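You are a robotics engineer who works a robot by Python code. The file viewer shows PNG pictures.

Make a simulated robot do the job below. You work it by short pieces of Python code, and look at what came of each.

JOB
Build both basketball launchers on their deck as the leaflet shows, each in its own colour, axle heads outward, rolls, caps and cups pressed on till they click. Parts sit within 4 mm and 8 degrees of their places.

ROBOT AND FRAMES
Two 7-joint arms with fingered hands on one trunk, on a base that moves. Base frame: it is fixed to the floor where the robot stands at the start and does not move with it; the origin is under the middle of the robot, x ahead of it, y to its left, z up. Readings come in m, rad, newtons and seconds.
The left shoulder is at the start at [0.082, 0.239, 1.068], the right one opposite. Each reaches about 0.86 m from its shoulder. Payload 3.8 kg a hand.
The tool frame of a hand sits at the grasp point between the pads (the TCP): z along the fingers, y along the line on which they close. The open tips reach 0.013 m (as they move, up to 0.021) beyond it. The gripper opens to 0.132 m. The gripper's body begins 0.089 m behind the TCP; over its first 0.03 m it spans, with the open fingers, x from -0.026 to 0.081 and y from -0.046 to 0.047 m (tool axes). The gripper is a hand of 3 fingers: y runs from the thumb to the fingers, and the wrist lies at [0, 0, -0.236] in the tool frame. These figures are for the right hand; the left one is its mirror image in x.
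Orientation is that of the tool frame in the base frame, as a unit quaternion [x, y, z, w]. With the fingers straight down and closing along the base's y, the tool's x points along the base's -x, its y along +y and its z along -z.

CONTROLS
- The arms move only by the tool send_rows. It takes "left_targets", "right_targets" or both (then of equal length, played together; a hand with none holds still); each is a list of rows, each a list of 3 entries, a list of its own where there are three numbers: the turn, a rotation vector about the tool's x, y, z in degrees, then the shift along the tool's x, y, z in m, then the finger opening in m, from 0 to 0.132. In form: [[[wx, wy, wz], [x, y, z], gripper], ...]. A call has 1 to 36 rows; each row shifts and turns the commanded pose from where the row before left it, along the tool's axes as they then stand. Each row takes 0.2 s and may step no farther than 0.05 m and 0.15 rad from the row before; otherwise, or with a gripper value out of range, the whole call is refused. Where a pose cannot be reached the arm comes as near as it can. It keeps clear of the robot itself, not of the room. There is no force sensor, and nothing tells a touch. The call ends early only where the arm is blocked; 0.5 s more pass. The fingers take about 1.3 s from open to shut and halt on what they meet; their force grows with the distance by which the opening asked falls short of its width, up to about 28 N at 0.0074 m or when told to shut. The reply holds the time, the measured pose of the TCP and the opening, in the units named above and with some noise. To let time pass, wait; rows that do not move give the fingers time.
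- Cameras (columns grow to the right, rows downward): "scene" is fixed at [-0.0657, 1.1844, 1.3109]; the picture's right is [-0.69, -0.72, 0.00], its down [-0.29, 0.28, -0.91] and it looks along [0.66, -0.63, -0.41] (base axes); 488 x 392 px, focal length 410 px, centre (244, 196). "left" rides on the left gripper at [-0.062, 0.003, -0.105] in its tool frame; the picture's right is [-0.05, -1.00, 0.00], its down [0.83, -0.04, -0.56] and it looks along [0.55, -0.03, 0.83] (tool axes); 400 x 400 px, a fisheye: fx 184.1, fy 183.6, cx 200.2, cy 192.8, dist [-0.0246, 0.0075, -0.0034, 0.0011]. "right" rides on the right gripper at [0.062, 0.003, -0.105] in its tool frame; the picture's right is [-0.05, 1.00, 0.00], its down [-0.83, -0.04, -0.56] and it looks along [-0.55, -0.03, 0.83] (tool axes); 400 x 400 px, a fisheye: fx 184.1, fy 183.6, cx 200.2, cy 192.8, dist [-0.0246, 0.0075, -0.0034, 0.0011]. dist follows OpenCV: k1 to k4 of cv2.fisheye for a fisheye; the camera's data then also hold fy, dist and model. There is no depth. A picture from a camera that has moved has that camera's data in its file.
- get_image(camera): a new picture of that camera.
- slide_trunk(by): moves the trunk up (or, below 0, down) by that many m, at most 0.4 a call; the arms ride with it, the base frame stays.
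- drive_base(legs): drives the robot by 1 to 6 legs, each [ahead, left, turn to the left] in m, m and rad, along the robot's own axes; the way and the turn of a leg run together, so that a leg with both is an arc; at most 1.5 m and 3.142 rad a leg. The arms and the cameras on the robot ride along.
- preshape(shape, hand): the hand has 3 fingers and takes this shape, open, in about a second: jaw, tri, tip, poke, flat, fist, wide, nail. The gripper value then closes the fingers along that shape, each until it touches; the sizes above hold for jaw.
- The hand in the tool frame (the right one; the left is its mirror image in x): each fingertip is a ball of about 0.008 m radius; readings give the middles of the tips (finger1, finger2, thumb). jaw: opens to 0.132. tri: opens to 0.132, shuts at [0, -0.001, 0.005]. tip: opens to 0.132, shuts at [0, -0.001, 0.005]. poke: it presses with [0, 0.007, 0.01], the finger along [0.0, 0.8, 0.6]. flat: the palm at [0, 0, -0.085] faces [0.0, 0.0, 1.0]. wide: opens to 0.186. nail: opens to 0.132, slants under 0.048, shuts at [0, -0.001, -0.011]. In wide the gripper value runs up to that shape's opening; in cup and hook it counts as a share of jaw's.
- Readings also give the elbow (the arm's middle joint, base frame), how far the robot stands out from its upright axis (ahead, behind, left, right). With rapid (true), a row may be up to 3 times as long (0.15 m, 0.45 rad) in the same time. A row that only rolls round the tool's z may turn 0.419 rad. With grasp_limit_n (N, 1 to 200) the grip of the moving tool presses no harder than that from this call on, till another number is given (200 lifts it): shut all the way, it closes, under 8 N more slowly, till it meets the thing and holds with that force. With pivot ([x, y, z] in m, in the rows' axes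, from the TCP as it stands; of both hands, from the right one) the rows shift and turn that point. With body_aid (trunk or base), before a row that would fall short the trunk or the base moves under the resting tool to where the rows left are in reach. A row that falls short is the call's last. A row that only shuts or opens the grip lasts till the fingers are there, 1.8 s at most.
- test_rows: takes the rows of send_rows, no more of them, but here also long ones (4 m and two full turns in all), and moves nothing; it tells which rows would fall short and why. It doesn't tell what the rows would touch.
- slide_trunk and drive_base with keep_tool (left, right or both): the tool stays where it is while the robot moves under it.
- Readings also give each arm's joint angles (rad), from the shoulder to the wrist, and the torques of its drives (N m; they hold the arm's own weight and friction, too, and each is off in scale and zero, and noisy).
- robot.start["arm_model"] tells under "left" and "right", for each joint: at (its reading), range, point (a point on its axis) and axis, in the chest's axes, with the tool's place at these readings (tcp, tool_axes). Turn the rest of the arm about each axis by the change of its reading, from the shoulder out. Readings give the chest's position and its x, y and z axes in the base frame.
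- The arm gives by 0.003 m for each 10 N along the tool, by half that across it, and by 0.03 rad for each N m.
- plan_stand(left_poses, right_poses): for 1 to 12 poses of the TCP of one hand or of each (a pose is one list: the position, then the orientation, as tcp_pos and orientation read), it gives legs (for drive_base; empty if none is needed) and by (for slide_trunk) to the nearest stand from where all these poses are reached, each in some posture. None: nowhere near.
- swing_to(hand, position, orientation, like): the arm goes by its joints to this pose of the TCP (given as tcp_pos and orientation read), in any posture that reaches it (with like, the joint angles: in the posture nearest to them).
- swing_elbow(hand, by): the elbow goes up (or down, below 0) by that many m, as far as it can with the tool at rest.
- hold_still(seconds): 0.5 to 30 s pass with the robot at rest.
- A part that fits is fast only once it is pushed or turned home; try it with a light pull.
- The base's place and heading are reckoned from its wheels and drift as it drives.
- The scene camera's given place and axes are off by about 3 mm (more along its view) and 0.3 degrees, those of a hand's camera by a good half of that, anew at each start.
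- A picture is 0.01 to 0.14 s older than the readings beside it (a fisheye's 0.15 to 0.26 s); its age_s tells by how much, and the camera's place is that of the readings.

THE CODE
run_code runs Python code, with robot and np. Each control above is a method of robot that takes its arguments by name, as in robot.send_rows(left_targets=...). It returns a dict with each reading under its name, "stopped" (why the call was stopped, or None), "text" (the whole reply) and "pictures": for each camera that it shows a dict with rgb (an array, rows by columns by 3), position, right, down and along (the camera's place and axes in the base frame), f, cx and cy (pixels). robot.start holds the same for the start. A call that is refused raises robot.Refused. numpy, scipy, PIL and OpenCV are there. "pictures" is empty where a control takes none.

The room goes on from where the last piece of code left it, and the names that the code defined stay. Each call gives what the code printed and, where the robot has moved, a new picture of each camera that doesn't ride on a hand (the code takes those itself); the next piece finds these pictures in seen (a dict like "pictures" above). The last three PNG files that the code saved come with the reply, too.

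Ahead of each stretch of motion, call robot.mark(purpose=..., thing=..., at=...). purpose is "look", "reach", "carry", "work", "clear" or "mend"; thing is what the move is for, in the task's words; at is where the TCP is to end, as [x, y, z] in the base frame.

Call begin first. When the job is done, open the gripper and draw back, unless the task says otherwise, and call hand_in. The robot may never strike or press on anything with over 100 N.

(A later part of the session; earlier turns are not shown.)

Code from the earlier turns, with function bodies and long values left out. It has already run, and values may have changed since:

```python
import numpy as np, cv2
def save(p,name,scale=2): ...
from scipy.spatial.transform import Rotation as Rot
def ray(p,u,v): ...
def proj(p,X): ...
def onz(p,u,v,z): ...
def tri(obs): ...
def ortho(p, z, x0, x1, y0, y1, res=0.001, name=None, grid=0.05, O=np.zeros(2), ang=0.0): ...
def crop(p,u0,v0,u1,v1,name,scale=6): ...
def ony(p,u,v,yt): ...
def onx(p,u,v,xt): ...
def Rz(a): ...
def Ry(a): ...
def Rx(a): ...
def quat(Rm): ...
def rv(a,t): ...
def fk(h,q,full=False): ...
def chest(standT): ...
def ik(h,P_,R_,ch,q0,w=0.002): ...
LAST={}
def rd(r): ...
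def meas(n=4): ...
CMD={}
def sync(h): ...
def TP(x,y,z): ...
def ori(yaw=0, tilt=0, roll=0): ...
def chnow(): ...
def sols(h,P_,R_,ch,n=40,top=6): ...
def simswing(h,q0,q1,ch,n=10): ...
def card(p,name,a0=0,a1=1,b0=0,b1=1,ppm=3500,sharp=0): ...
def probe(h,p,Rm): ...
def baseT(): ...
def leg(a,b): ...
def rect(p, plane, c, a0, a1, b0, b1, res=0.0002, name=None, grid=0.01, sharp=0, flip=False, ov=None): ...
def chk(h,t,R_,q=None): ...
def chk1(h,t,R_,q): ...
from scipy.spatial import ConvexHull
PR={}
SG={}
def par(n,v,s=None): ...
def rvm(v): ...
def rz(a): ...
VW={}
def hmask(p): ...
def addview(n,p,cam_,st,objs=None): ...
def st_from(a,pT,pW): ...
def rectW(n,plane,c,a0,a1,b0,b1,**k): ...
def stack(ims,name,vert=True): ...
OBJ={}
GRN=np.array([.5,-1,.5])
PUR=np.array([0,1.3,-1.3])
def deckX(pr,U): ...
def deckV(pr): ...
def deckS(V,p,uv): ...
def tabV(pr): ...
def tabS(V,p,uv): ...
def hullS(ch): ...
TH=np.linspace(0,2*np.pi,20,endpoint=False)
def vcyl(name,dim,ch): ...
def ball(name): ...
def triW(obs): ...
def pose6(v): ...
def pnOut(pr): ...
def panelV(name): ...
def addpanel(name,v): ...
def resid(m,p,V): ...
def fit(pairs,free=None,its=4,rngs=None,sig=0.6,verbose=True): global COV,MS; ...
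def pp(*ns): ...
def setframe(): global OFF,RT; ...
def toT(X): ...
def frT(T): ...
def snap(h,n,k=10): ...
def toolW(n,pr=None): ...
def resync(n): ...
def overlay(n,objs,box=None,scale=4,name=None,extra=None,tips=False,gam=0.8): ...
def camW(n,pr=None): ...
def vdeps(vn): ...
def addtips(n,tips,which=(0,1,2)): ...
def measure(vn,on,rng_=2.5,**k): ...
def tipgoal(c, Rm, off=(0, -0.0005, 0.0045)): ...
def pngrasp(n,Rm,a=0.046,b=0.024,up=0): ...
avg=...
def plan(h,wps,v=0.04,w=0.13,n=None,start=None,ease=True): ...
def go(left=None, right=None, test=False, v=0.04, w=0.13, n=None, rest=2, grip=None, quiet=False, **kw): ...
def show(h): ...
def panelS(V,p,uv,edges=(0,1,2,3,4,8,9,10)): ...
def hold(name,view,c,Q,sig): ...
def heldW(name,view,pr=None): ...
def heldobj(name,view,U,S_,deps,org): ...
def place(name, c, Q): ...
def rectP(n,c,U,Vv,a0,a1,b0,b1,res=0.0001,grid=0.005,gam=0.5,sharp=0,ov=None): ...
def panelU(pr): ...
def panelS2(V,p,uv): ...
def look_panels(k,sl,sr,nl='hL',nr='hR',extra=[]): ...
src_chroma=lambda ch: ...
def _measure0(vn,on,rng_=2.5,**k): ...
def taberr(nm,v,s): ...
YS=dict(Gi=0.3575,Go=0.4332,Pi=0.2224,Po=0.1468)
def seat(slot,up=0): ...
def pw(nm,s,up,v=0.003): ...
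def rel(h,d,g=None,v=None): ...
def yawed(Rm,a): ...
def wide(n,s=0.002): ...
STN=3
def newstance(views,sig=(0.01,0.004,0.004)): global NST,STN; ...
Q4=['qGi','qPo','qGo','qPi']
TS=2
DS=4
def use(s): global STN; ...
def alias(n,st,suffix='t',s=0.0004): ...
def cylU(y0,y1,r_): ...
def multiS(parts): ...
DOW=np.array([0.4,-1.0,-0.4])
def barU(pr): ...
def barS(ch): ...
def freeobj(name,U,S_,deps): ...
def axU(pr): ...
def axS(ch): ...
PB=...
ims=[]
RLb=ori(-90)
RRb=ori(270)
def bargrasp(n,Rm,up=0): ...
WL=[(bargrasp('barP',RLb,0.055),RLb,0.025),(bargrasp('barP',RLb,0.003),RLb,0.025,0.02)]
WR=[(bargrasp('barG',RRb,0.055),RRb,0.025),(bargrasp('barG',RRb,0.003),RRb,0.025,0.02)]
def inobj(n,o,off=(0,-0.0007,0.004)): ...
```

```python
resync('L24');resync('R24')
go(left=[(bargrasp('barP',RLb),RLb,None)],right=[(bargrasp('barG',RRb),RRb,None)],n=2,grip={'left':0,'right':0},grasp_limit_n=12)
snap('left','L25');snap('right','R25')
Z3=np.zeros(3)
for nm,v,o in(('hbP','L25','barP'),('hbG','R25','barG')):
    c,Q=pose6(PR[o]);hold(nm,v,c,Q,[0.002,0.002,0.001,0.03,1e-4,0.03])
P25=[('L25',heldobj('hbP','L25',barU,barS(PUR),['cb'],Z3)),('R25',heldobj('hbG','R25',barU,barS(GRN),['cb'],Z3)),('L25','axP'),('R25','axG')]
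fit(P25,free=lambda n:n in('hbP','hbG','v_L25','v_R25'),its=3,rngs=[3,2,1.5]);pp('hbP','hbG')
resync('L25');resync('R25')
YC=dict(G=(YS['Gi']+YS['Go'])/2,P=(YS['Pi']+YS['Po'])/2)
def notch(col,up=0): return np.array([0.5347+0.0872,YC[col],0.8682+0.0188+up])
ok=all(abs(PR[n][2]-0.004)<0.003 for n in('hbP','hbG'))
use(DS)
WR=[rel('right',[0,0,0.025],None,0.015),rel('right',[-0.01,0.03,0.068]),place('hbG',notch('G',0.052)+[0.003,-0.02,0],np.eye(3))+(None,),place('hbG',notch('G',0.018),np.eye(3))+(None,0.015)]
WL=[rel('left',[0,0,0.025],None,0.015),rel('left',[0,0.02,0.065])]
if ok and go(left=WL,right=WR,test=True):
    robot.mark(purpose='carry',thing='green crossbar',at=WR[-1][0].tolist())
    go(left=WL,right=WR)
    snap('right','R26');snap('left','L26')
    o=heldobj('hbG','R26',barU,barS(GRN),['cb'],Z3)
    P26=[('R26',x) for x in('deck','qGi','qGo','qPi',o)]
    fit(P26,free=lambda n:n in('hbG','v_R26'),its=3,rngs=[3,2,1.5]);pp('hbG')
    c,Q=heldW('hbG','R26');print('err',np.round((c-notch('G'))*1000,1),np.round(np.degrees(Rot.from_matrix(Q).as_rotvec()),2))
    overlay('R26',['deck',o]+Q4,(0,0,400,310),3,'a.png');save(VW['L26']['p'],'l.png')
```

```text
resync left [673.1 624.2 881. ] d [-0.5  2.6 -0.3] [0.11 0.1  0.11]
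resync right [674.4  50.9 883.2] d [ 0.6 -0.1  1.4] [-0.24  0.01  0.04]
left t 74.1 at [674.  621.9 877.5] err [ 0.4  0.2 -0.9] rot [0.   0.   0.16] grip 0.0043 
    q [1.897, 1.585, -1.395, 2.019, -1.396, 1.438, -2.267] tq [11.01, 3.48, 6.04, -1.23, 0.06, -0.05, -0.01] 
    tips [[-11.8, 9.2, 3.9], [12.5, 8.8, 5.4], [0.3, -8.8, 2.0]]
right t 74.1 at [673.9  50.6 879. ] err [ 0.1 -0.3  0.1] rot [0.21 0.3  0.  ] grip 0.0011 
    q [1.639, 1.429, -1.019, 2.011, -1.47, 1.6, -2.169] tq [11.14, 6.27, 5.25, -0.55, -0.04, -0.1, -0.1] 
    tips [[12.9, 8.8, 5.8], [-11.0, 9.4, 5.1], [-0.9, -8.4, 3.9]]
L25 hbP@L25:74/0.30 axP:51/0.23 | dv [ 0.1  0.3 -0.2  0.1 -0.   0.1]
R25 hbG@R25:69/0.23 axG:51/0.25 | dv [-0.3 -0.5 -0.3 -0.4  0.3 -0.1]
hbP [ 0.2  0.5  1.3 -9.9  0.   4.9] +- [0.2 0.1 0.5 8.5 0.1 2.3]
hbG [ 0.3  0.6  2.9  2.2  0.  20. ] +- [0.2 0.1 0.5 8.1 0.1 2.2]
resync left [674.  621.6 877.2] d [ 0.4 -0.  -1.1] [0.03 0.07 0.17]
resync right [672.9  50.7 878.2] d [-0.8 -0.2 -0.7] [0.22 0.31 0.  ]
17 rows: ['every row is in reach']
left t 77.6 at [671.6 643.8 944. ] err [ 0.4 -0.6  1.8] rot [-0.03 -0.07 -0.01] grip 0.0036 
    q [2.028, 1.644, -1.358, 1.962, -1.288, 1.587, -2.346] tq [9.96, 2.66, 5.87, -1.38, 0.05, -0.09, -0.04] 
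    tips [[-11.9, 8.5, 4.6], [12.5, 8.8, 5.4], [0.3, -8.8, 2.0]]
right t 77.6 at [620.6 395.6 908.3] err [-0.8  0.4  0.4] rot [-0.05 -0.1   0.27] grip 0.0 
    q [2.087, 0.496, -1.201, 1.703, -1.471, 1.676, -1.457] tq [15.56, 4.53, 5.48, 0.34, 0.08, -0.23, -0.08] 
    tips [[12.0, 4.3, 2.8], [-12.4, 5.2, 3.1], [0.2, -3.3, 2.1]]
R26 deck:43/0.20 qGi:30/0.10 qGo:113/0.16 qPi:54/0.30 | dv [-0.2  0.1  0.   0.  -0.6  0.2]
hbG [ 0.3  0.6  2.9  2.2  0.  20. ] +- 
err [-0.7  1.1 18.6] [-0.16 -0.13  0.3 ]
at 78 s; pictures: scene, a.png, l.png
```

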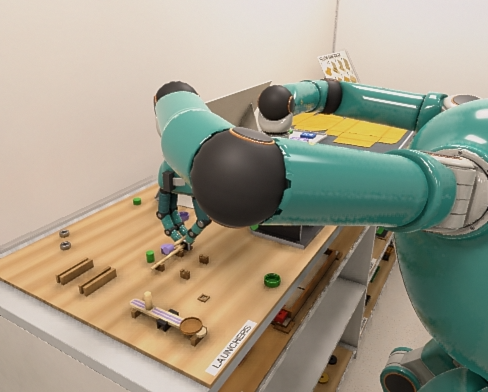

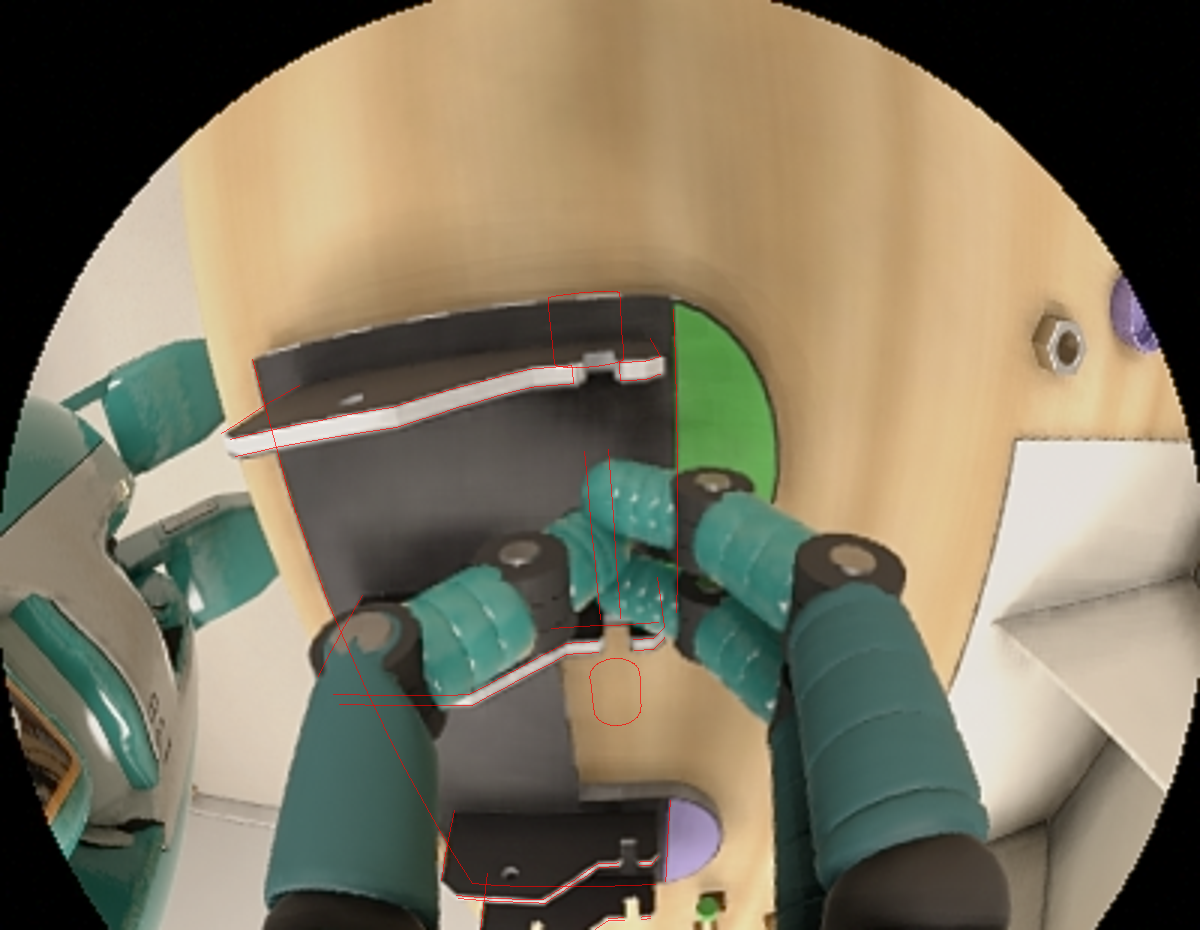

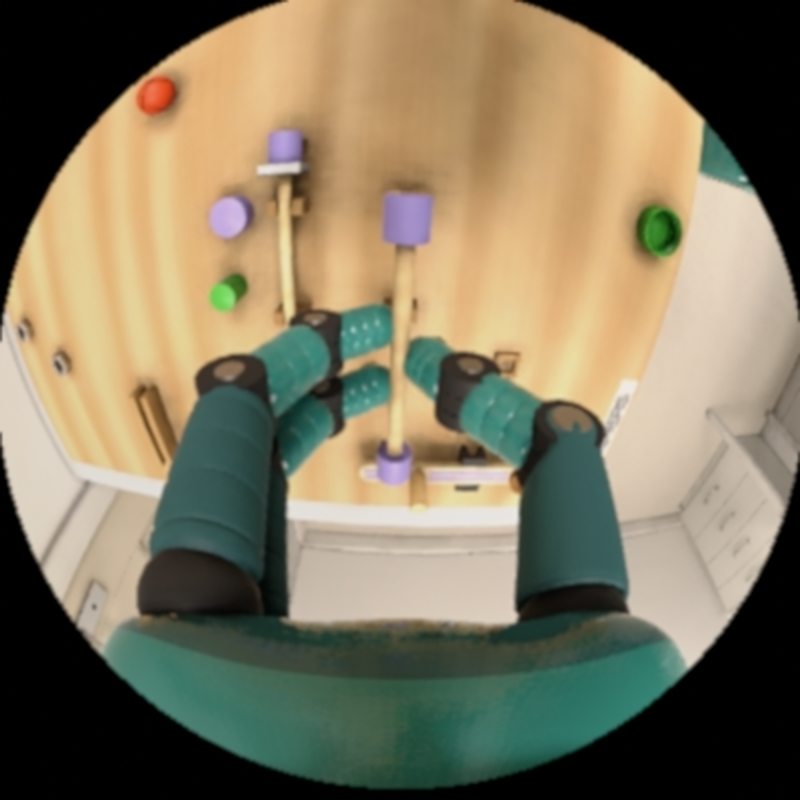

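```python
stack([overlay('L25',['hbP@L25'],(140,80,260,250),6,tips=True),overlay('R25',['hbG@R25'],(140,80,260,250),6,tips=True)],'a.png',False)
overlay('R26',[],(150,240,300,320),8,'b.png')
p=avg('scene',6);crop(p,200,110,400,260,'c.png',6)
```

```text
at 78 s; pictures: a.png, b.png, c.png
```

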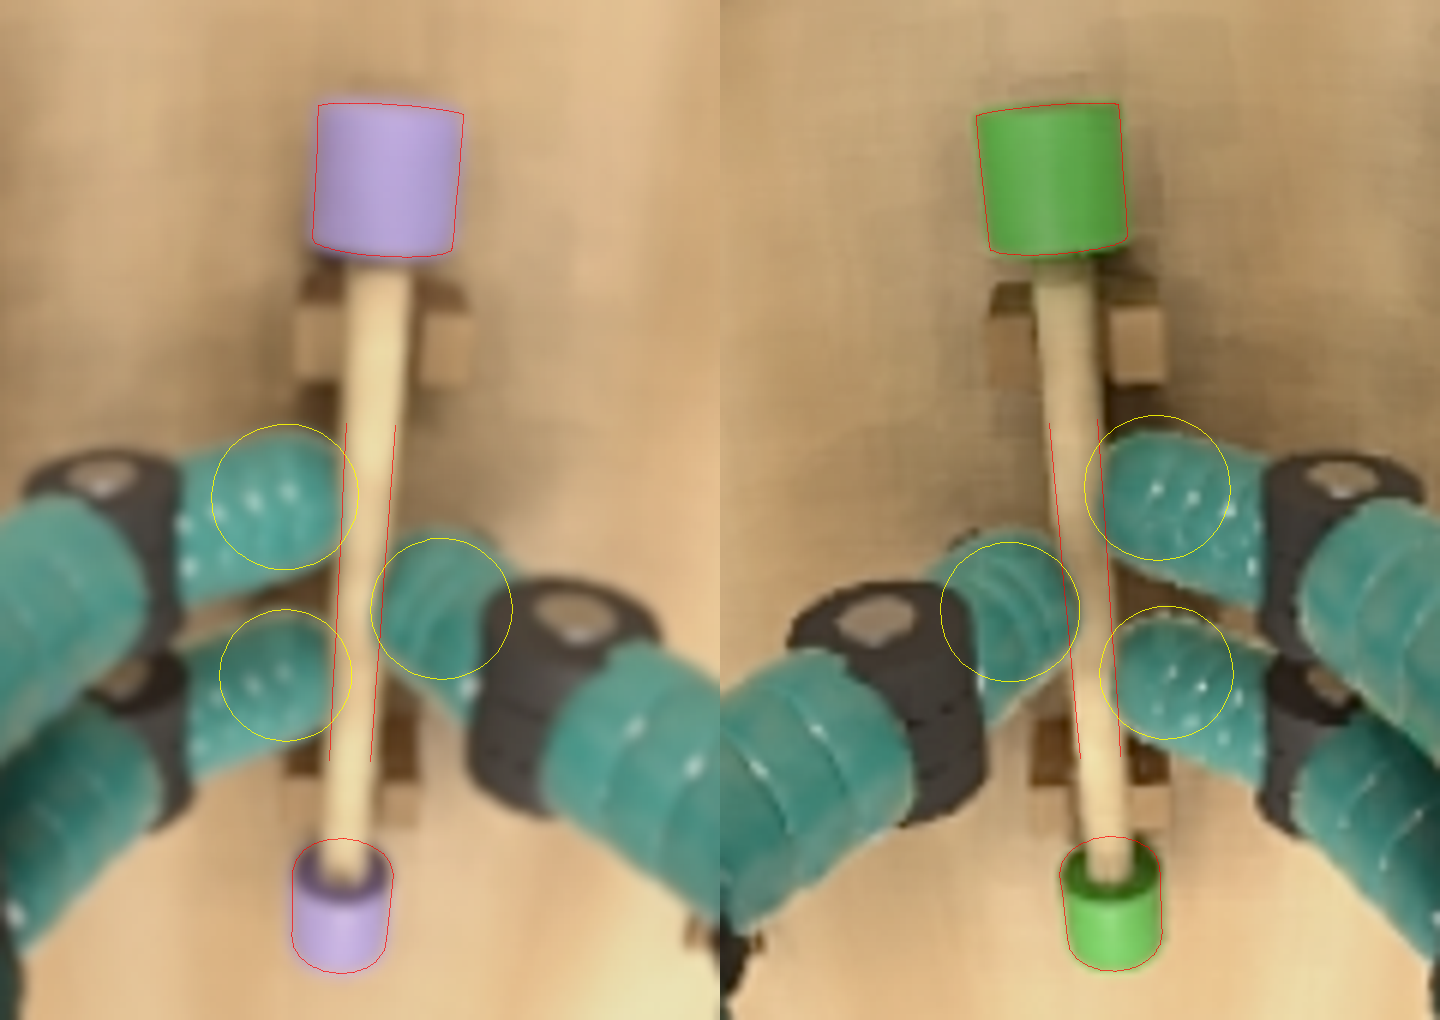

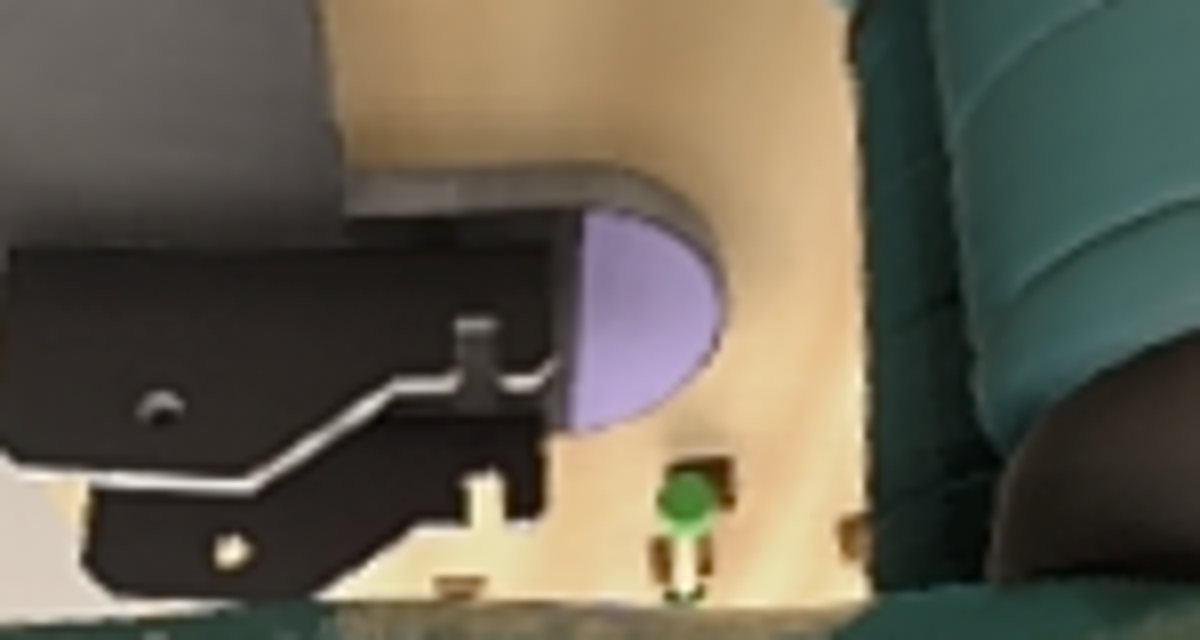

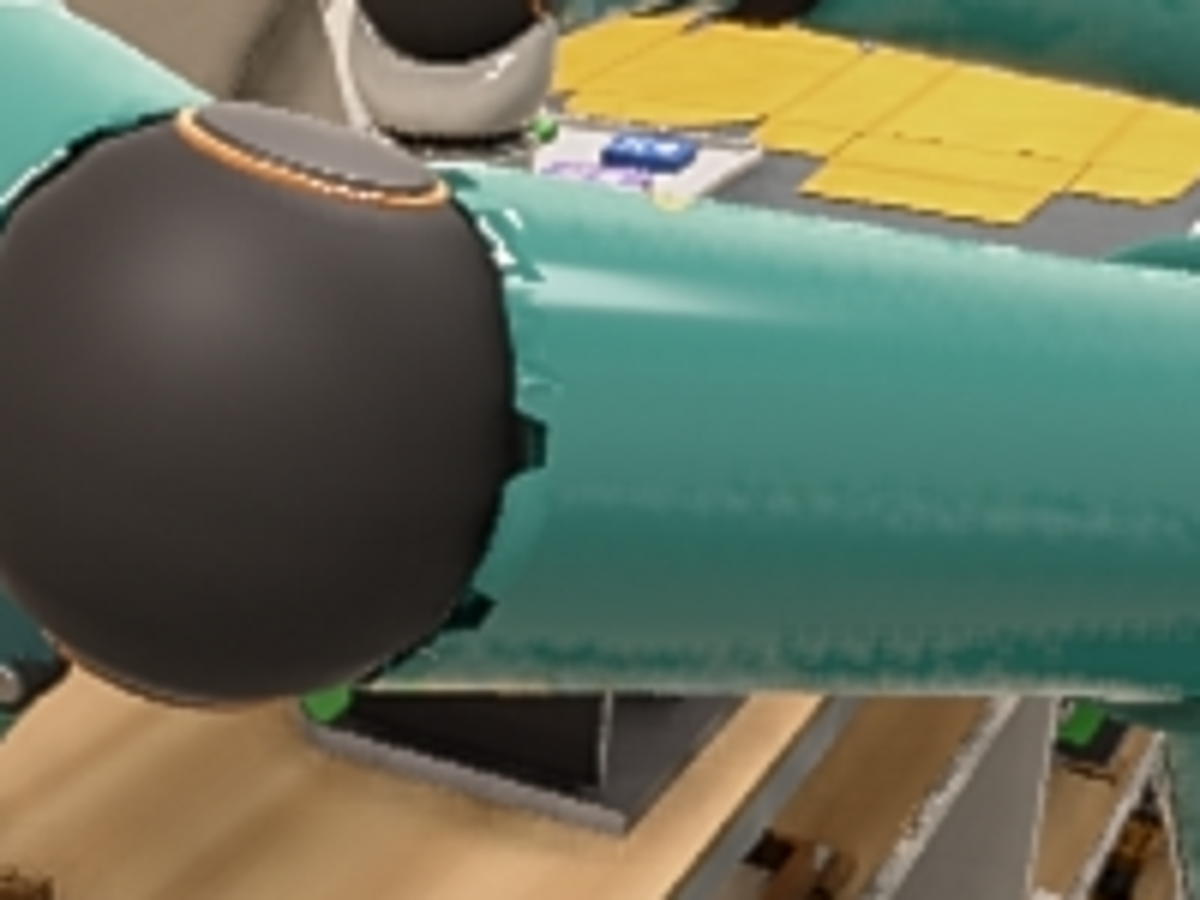

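```python
use(TS)
o=heldobj('hbP','L26',barU,barS(PUR),['cb'],Z3)
fit([('L26',o),('L26','axP'),('L26','cupG'),('L26','capP'),('L26','rollG'),('L26','ball1')],free=lambda n:n in('hbP','v_L26'),its=3,rngs=[3,2,1.5]);pp('hbP');resync('L26')
use(DS);resync('R26')
WR=[rel('right',[0,0,0.04],0.025,0.025),(TP(0.65,0.2,0.96),RRb,None),(TP(0.672,-0.04,0.95),RRb,None)]
WL=[rel('left',[-0.005,-0.01,0.005],None,0.005),place('hbP',notch('P',0.058)+[0.005,0.04,0],np.eye(3))+(None,),place('hbP',notch('P',0.018),np.eye(3))+(None,0.015)]
if go(left=WL,right=WR,test=True):
    robot.mark(purpose='carry',thing='purple crossbar',at=WL[-1][0].tolist())
    go(left=WL,right=WR)
    snap('left','L27');use(TS);snap('right','R27');use(DS)
    def look_bar(v,nm,col,ch,others):
        o=heldobj(nm,v,barU,barS(ch),['cb'],Z3)
        Pk=[(v,x) for x in others+[o]]
        fit(Pk,free=lambda n:n in(nm,'v_'+v),its=3,rngs=[3,2,1.5]);pp(nm)
        c,Q=heldW(nm,v);print('err',np.round((c-notch(col))*1000,1),np.round(np.degrees(Rot.from_matrix(Q).as_rotvec()),2))
        overlay(v,others+[o],(40,40,360,310),4,'a.png')
    look_bar('L27','hbP','P',PUR,['deck','qPi','qPo','qGi'])
    overlay('R27',['barG','axG'],(0,0,400,310),3,'b.png')
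```

```text
L26 hbP@L26:74/0.24 axP:68/0.26 cupG:24/0.44 capP:22/0.53 rollG:26/0.60 ball1:20/0.84 | dv [ 2.8 -1.4  0.  -1.7 -2.8 -4.9]
hbP [ 0.1  0.6  1.3 -0.5  0.  12.3] +- [0.2 0.1 0.5 8.6 0.1 2.2]
resync left [673.6 641.3 943.1] d [-0.7 -0.3  0.9] [-0.2  -0.15  0.39]
resync right [620.7 396.3 908.4] d [-0.7  1.1  0.6] [-0.16 -0.13  0.3 ]
22 rows: ['every row is in reach']
left t 82.2 at [618.4 184.5 904.7] err [-2.9  0.  -1.6] rot [-0.1   0.08 -0.95] grip 0.0034 
    q [2.283, 0.368, -1.422, 1.518, -1.321, 1.478, -1.538] tq [16.23, 4.18, 5.92, -1.7, 0.01, -0.07, 0.02] 
    tips [[-11.7, 6.7, 4.1], [12.0, 8.2, 3.6], [0.1, -8.9, 4.6]]
right t 82.2 at [668.6 -41.8 948.2] err [-3.4 -1.8 -1.8] rot [ 0.25  0.05 -0.5 ] grip 0.0235 
    q [1.641, 1.676, -0.922, 1.913, -1.326, 1.688, -2.45] tq [9.75, 6.04, 5.03, -1.16, 0.03, -0.06, -0.03] 
    tips [[12.6, 21.5, 6.3], [-11.6, 19.9, 5.6], [-0.1, -22.0, 3.7]]
L27 deck:41/0.24 qPi:39/0.12 qPo:105/0.16 qGi:56/0.52 hbP@L27:69/0.32 | dv [ 0.2 -1.1 -0.1 -0.1 -0.1  1.9]
hbP [  0.2   0.    0.9 -21.3   0.  -23.5] +- [0.2 0.1 0.5 8.3 0.1 2.3]
err [-3.9 -0.6 17.1] [-1.32  0.08 -2.89]
at 82 s; pictures: scene, a.png, b.png
```

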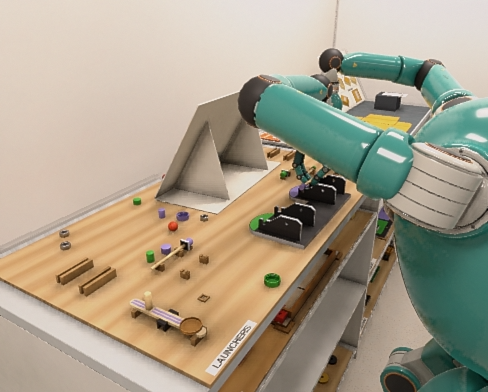

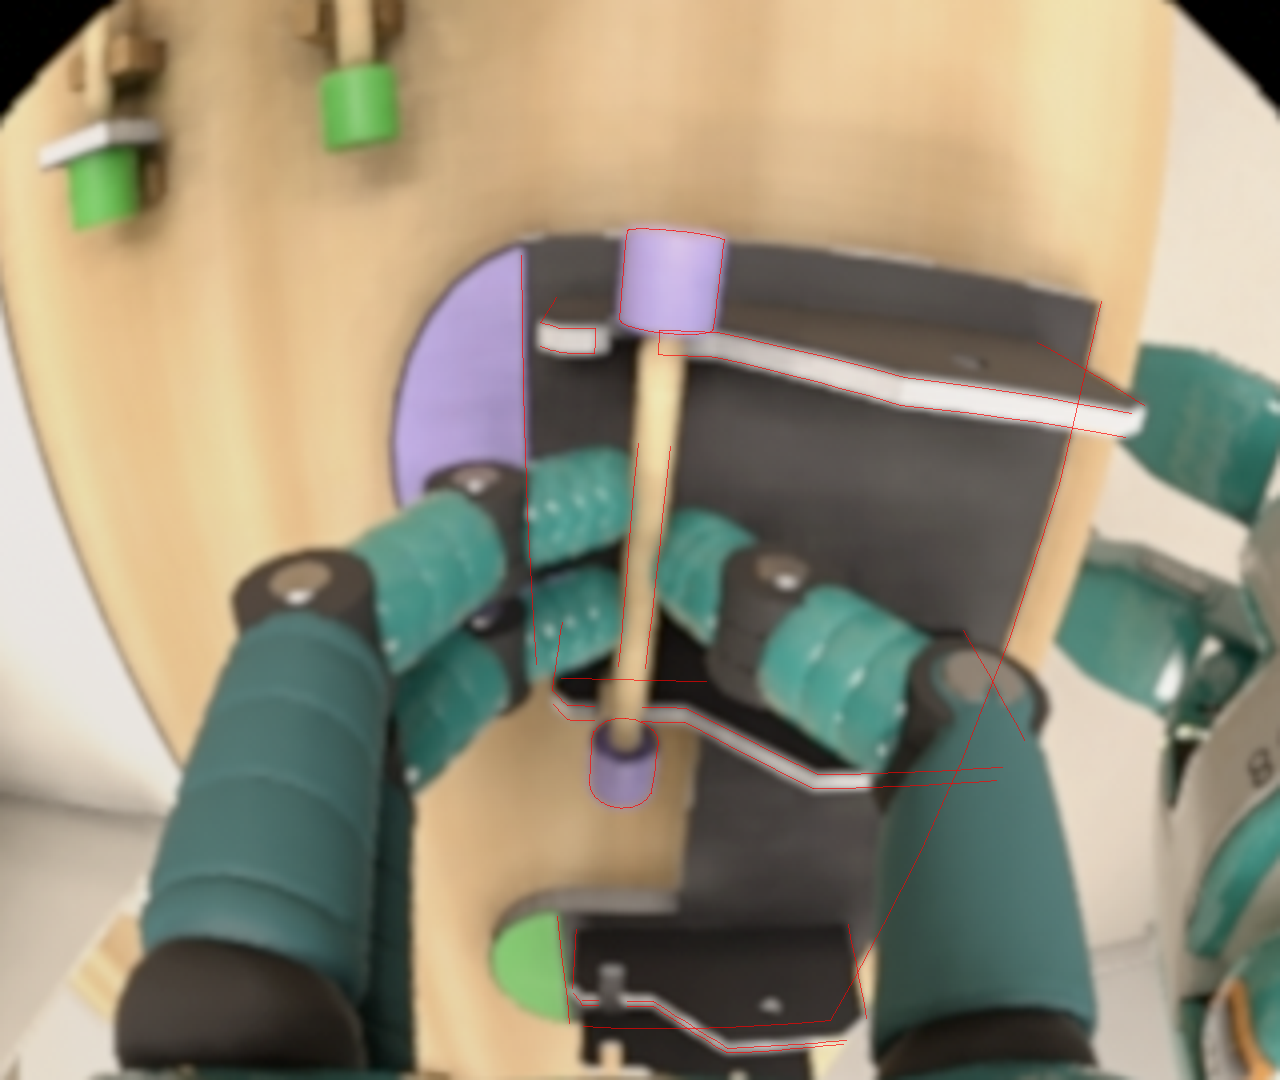

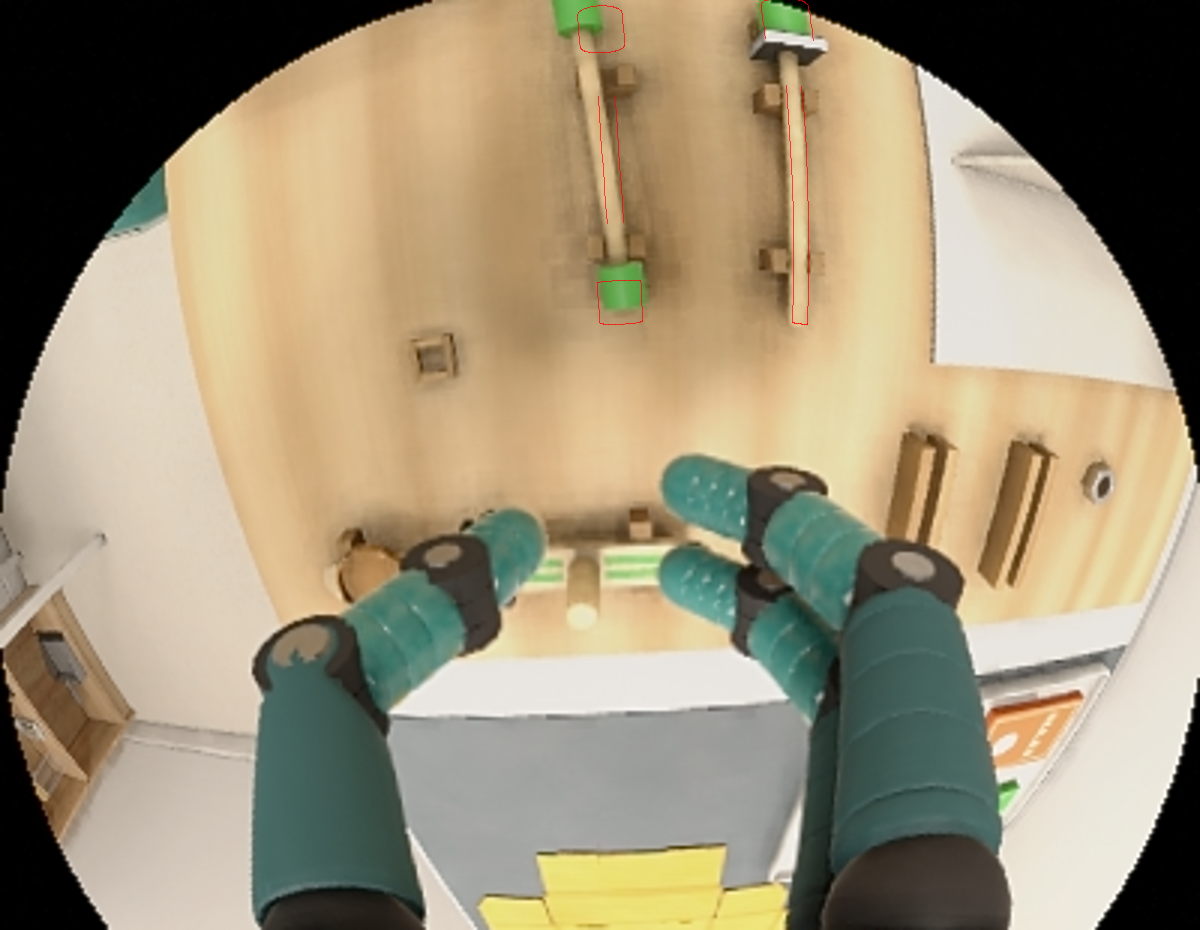

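```python
DR={h:Rot.from_quat(LAST[h+'_orientation']).as_matrix()@CMD[h][1].T for h in('left','right')}
_plan0=plan
def plan(h,wps,v=0.04,w=0.13,n=None,start=None,ease=True):
    rows,end=_plan0(h,wps,v,w,n,start,ease);rr=(start or CMD[h])[1]
    for row in rows:
        row[1]=(rr.T@DR[h].T@rr@np.array(row[1])).tolist();rr=rr@rvm(np.radians(row[0]))
    return rows,end
_resync0=resync
def resync(n):
    h=VW[n]['cam'];s=STN;use(VW[n]['st']);old=CMD[h][1].copy();_resync0(n);DR[h]=DR[h]@old@CMD[h][1].T;use(s)
_go0=go
def go(**k):
    r=_go0(**k)
    if not k.get('test'):
        for h in('left','right'):
            if r['stopped']: DR[h]=np.eye(3) if k.get(h) else DR[h]
            elif k.get(h):
                e=Rot.from_matrix(Rot.from_quat(LAST[h+'_orientation']).as_matrix()@(DR[h]@CMD[h][1]).T).as_rotvec()
                if np.linalg.norm(e)<0.015: DR[h]=rvm(0.25*e)@DR[h]
    return r
SG['hbP'][1][:]=[0.003,0.003,0.003,0.08,1e-4,0.08]
look_bar('L27','hbP','P',PUR,['deck','qPi','qPo'])
stack([overlay('L26',['hbP@L26'],(170,85,240,250),7,tips=True),overlay('L27',['hbP@L27'],(170,85,240,250),7,tips=True)],'a.png',False)
par('barG2',[0.6695,0.056,0.878,0.08,0,0.08],[0.01]*3+[0.1,1e-4,0.1]);freeobj('barG2',barU,barS(GRN),['cb'])
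alias('L27',TS)
fit([('R27','barG2'),('R27','axG'),('R27','tab'),('L27t','barG2'),('L27t','axG')],free=lambda n:n in('barG2','v_R27'),its=5,rngs=[5,4,3,2,1.5]);pp('barG2')
stack([overlay('R27',['barG2','axG'],(160,0,300,120),6),overlay('L27t',['barG2','axG'],(40,10,160,130),6)],'b.png',False)
```

```text
L27 deck:42/0.22 qPi:39/0.11 qPo:105/0.14 hbP@L27:70/0.19 | dv [ 0.2 -1.1 -0.1 -0.7 -0.2  1.8]
hbP [ -0.1   0.   -0.4 -39.2   0.  -23. ] +- [0.2 0.1 0.5 7.8 0.1 2.2]
err [-3.9 -1.  18.4] [-2.37  0.1  -2.87]
R27 barG2:75/0.26 axG:71/0.31 tab:32/0.12 | dv [ 0.9 -0.3  0.3 -0.4 -0.8  0.7]
L27t barG2:47/0.39 axG:23/0.44 | dv [ 0.2 -1.1 -0.1 -0.7 -0.2  1.8]
barG2 [671.   54.9 876.6  65.7  -0.   84.1] +- [ 0.2  0.2  0.8 16.1  0.1  3.5]
at 82 s; pictures: a.png, b.png
```

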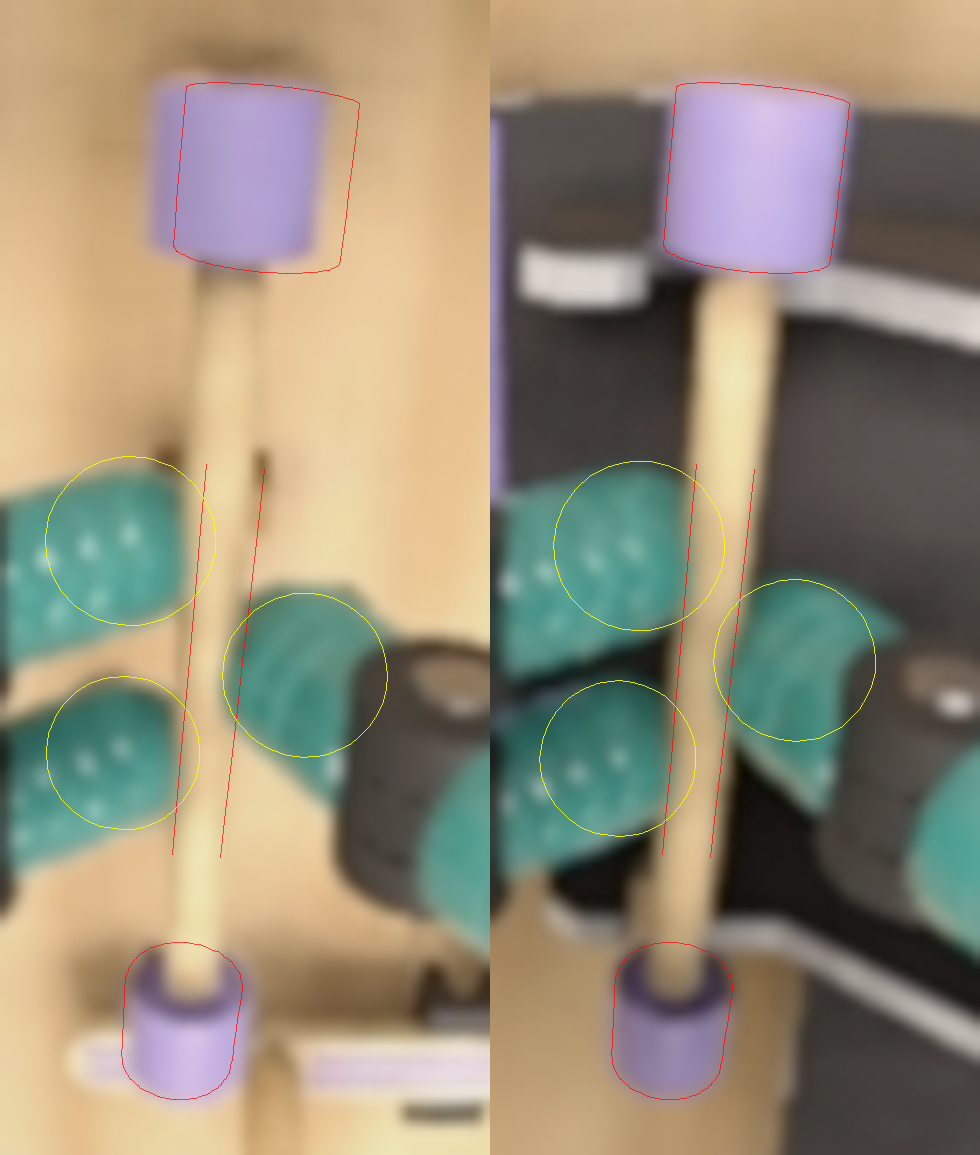

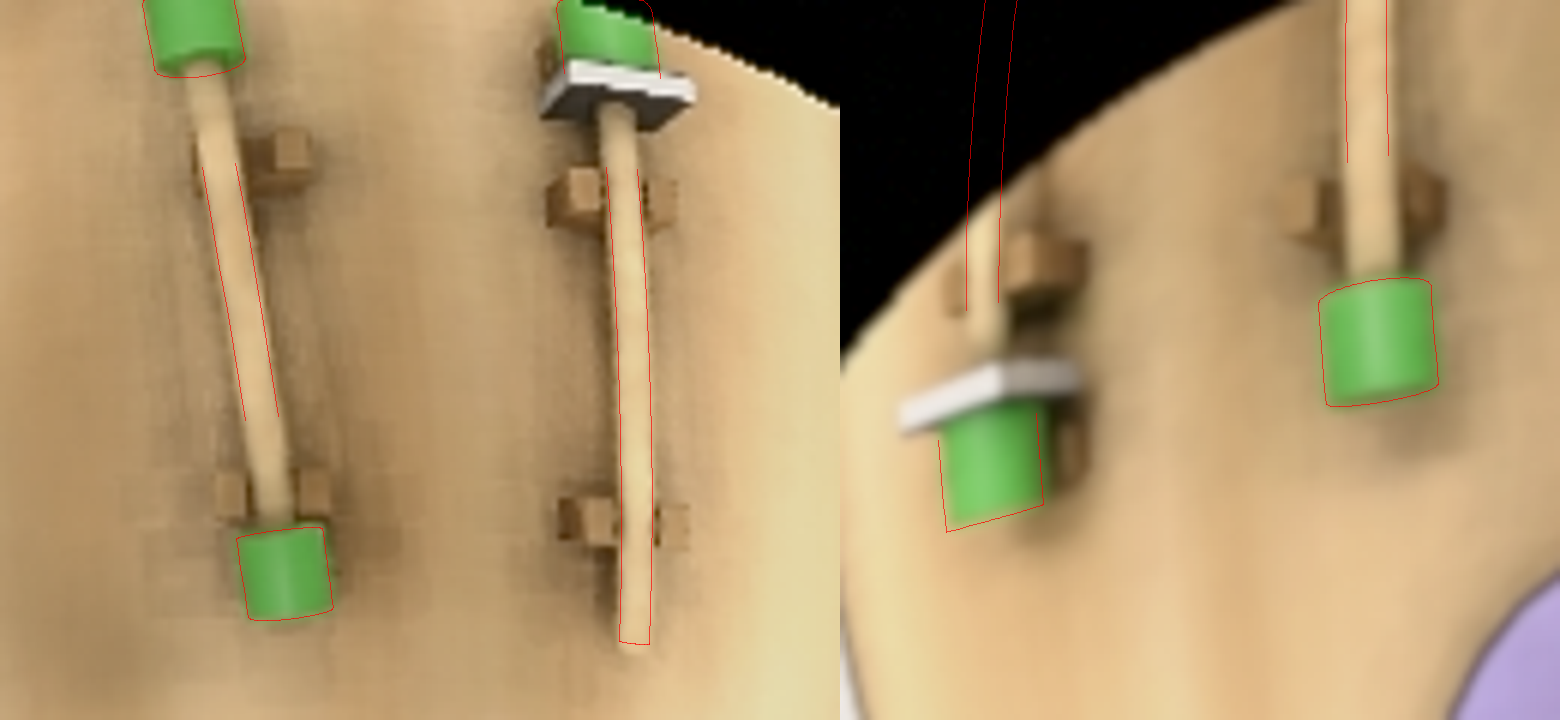

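```python
resync('L27')
go(left=[place('hbP',notch('P',0.015),np.eye(3))+(None,)],n=3,grasp_limit_n=6)
snap('left','L28');par('hbP',PR['hbP'],[0.002,0.002,0.002,0.05,1e-4,0.05])
look_bar('L28','hbP','P',PUR,['deck','qPi','qPo'])
```

```text
resync left [618.  183.7 904.9] d [-3.3 -0.8 -1.4] [-0.16  0.07 -0.84]
left t 83.3 at [622.1 184.3 901.1] err [ 0.2 -0.4 -0.5] rot [-0.04 -0.09  0.3 ] grip 0.0031 
    q [2.293, 0.344, -1.442, 1.48, -1.314, 1.504, -1.497] tq [16.6, 4.95, 6.07, -1.45, 0.0, 0.01, -0.03] 
    tips [[-11.8, 8.0, 4.0], [11.5, 8.9, 4.2], [0.1, -8.9, 4.6]]
L28 deck:43/0.31 qPi:36/0.24 qPo:110/0.19 hbP@L28:65/0.25 | dv [ 0.1 -1.1  0.8  0.4  0.3 -0.2]
hbP [ -0.4   0.4  -1.1 -71.8   0.  -16.6] +- [0.2 0.1 0.5 7.8 0.1 2.2]
err [ 0.4 -0.1 16.3] [-1.84 -0.13  0.63]
at 84 s; pictures: scene, a.png
```

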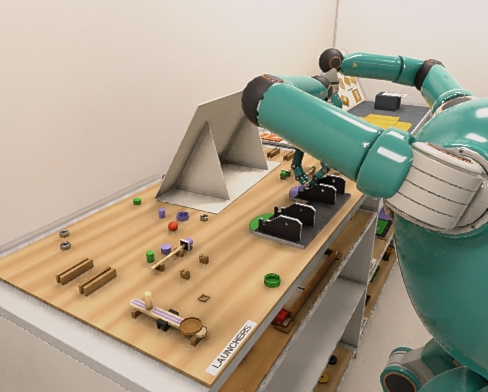

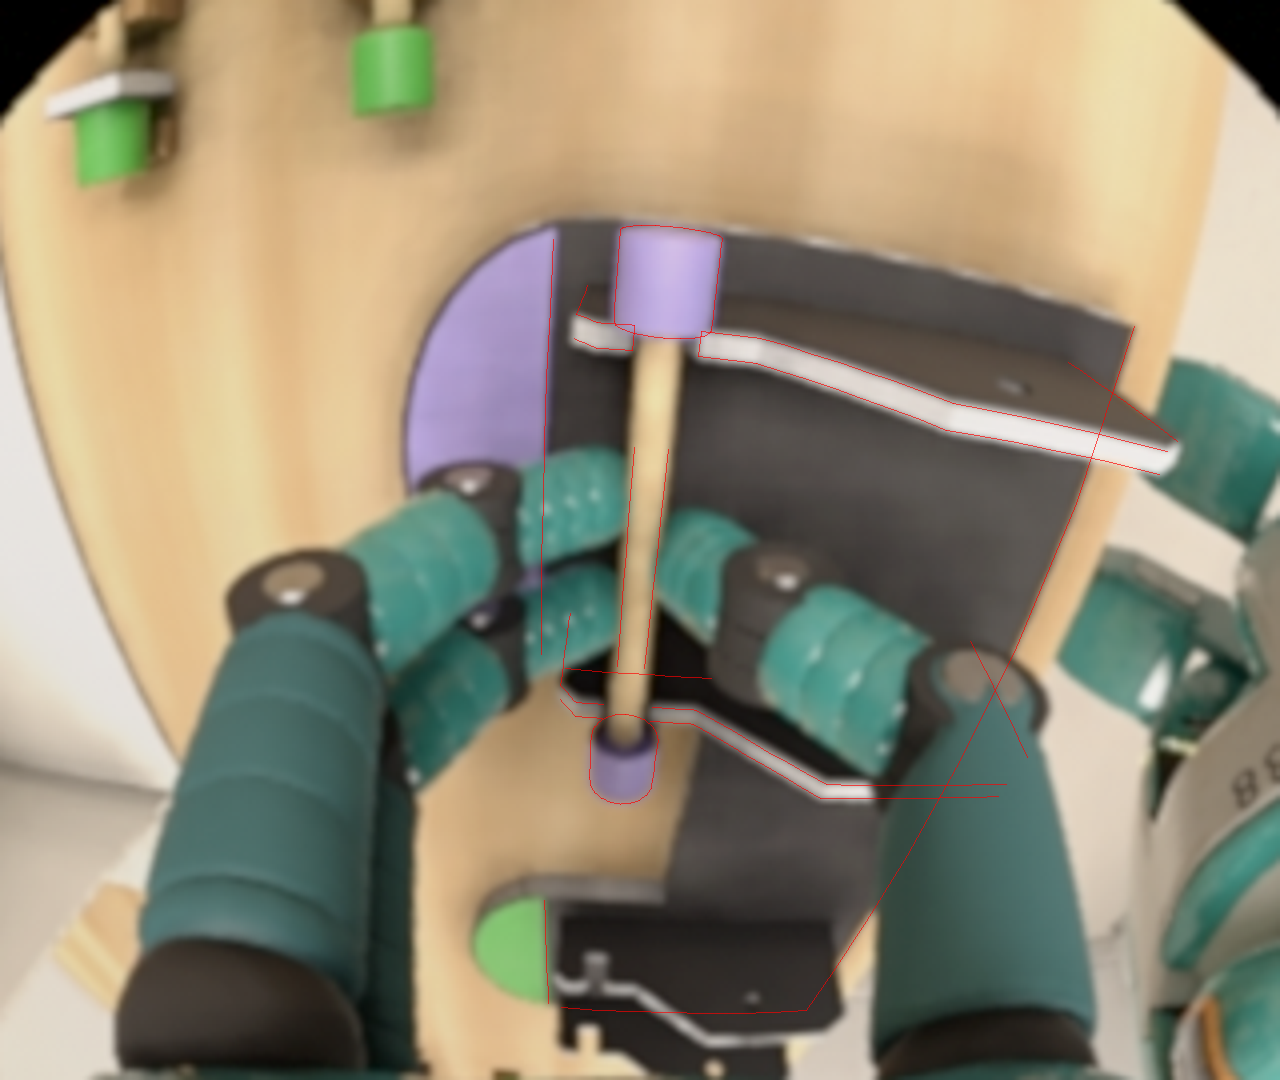

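```python
resync('L28')
robot.mark(purpose='carry',thing='purple crossbar',at=place('hbP',notch('P'),np.eye(3))[0].tolist())
go(left=[place('hbP',notch('P',0.013),np.eye(3))+(None,0.002),place('hbP',notch('P',0.0),np.eye(3))+(None,0.004)])
snap('left','L29');par('hbP',PR['hbP'],[0.002,0.002,0.003,0.05,1e-4,0.05])
look_bar('L29','hbP','P',PUR,['deck','qPi','qPo'])
```

```text
resync left [621.8 184.9 902.1] d [-0.   0.2  0.6] [ 0.03 -0.1   0.26]
left t 85.8 at [621.6 185.7 887.1] err [0.1 0.6 1.2] rot [ 0.22 -0.05  0.19] grip 0.0001 
    q [2.279, 0.309, -1.466, 1.45, -1.325, 1.515, -1.51] tq [16.46, 5.34, 5.83, -1.45, 0.02, 0.01, 0.01] 
    tips [[-12.4, 6.3, 4.3], [12.1, 4.7, 4.5], [-0.6, -4.7, 2.3]]
L29 deck:38/0.33 qPi:45/0.08 qPo:125/0.21 hbP@L29:53/0.21 | dv [ 0.1 -1.5 -0.2 -0.1 -0.5  0.6]
hbP [  0.    2.3  -7.4 -45.3   0.  -47.4] +- [ 0.2  0.1  0.8 12.1  0.1  2.3]
err [ 1.6 -0.8  7.4] [ 1.72 -0.04 -1.58]
at 86 s; pictures: scene, a.png
```

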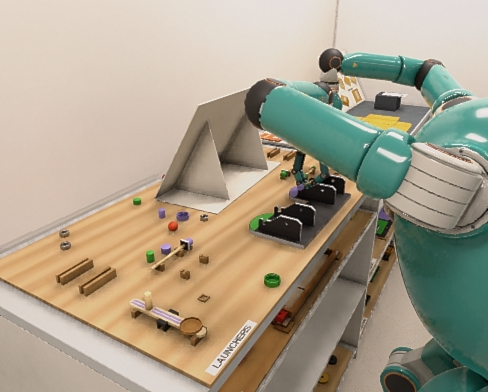

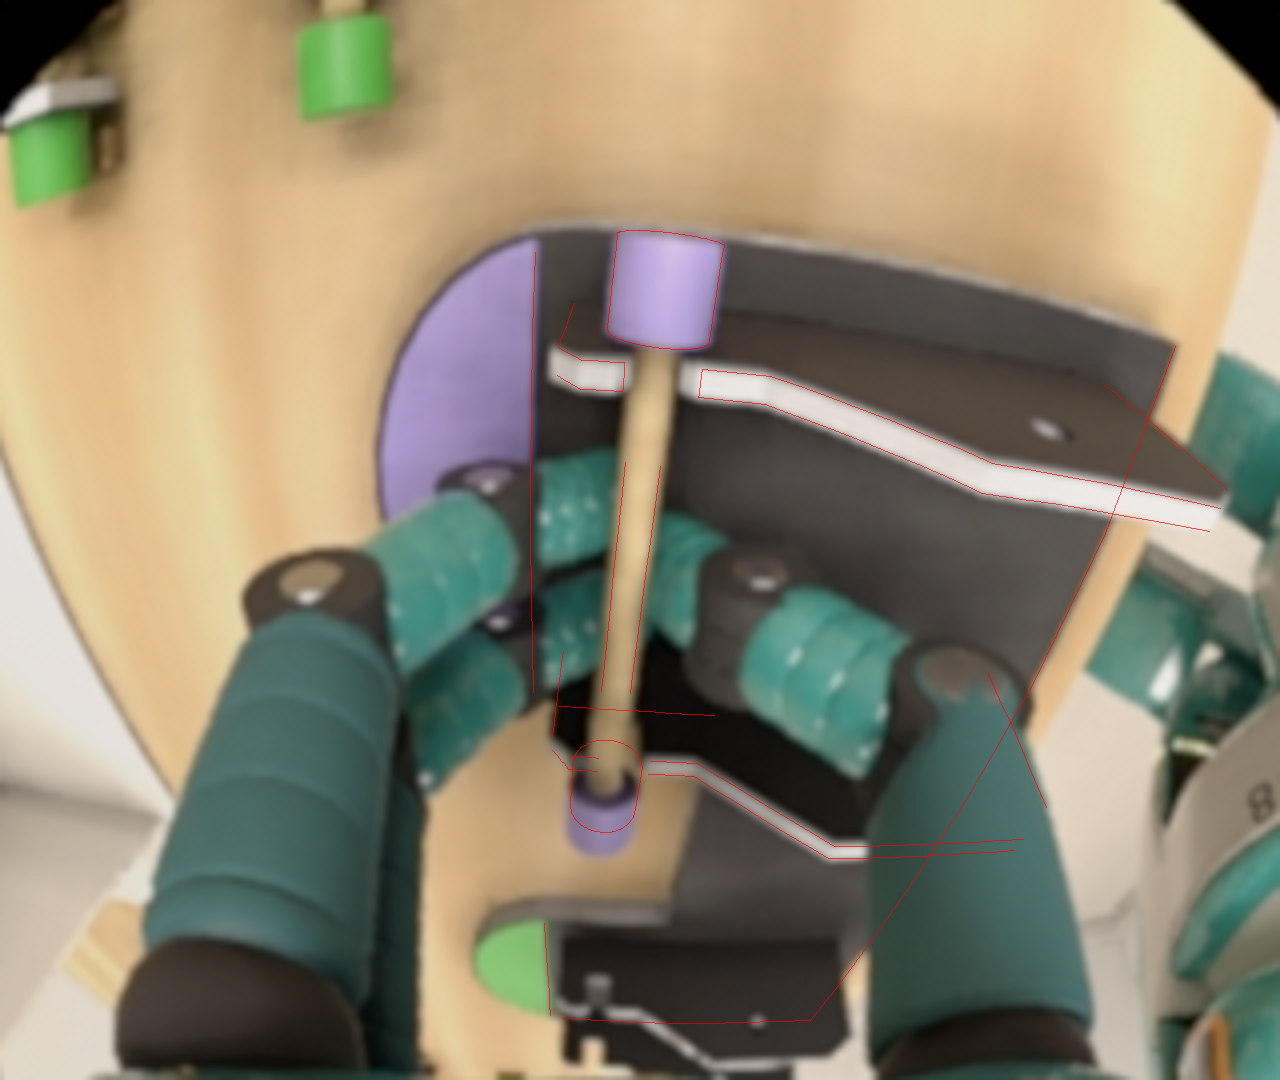

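```python
x=PR['hbP'].copy();x[2]=-0.011;x[3]=0.03;par('hbP',x,[0.003,0.003,0.005,0.15,1e-4,0.05])
o='hbP@L29'
fit([('L29',o)],free=lambda n:n=='hbP',its=5,rngs=[6,5,3,2,1.5]);pp('hbP')
c,Q=heldW('hbP','L29');print('err',np.round((c-notch('P'))*1000,1),np.round(np.degrees(Rot.from_matrix(Q).as_rotvec()),2))
for s in(-1,1): print('at panel',s,np.round((c+s*0.0378*Q[:,1]-notch('P'))*1000,1))
overlay('L29',['qPi','qPo',o],(150,85,260,270),7,'a.png');
```

```text
L29 hbP@L29:66/0.17 | dv [ 0.1 -1.5 -0.2 -0.1 -0.5  0.6]
hbP [ -0.1   2.5 -11.4   4.6   0.  -50.2] +- [0.1 0.1 0.4 7.  0.1 1.9]
err [ 1.8 -1.3 11.4] [ 4.58 -0.01 -1.74]
at panel -1 [  0.6 -38.9   8.4]
at panel 1 [ 2.9 36.4 14.4]
at 86 s; pictures: a.png
```

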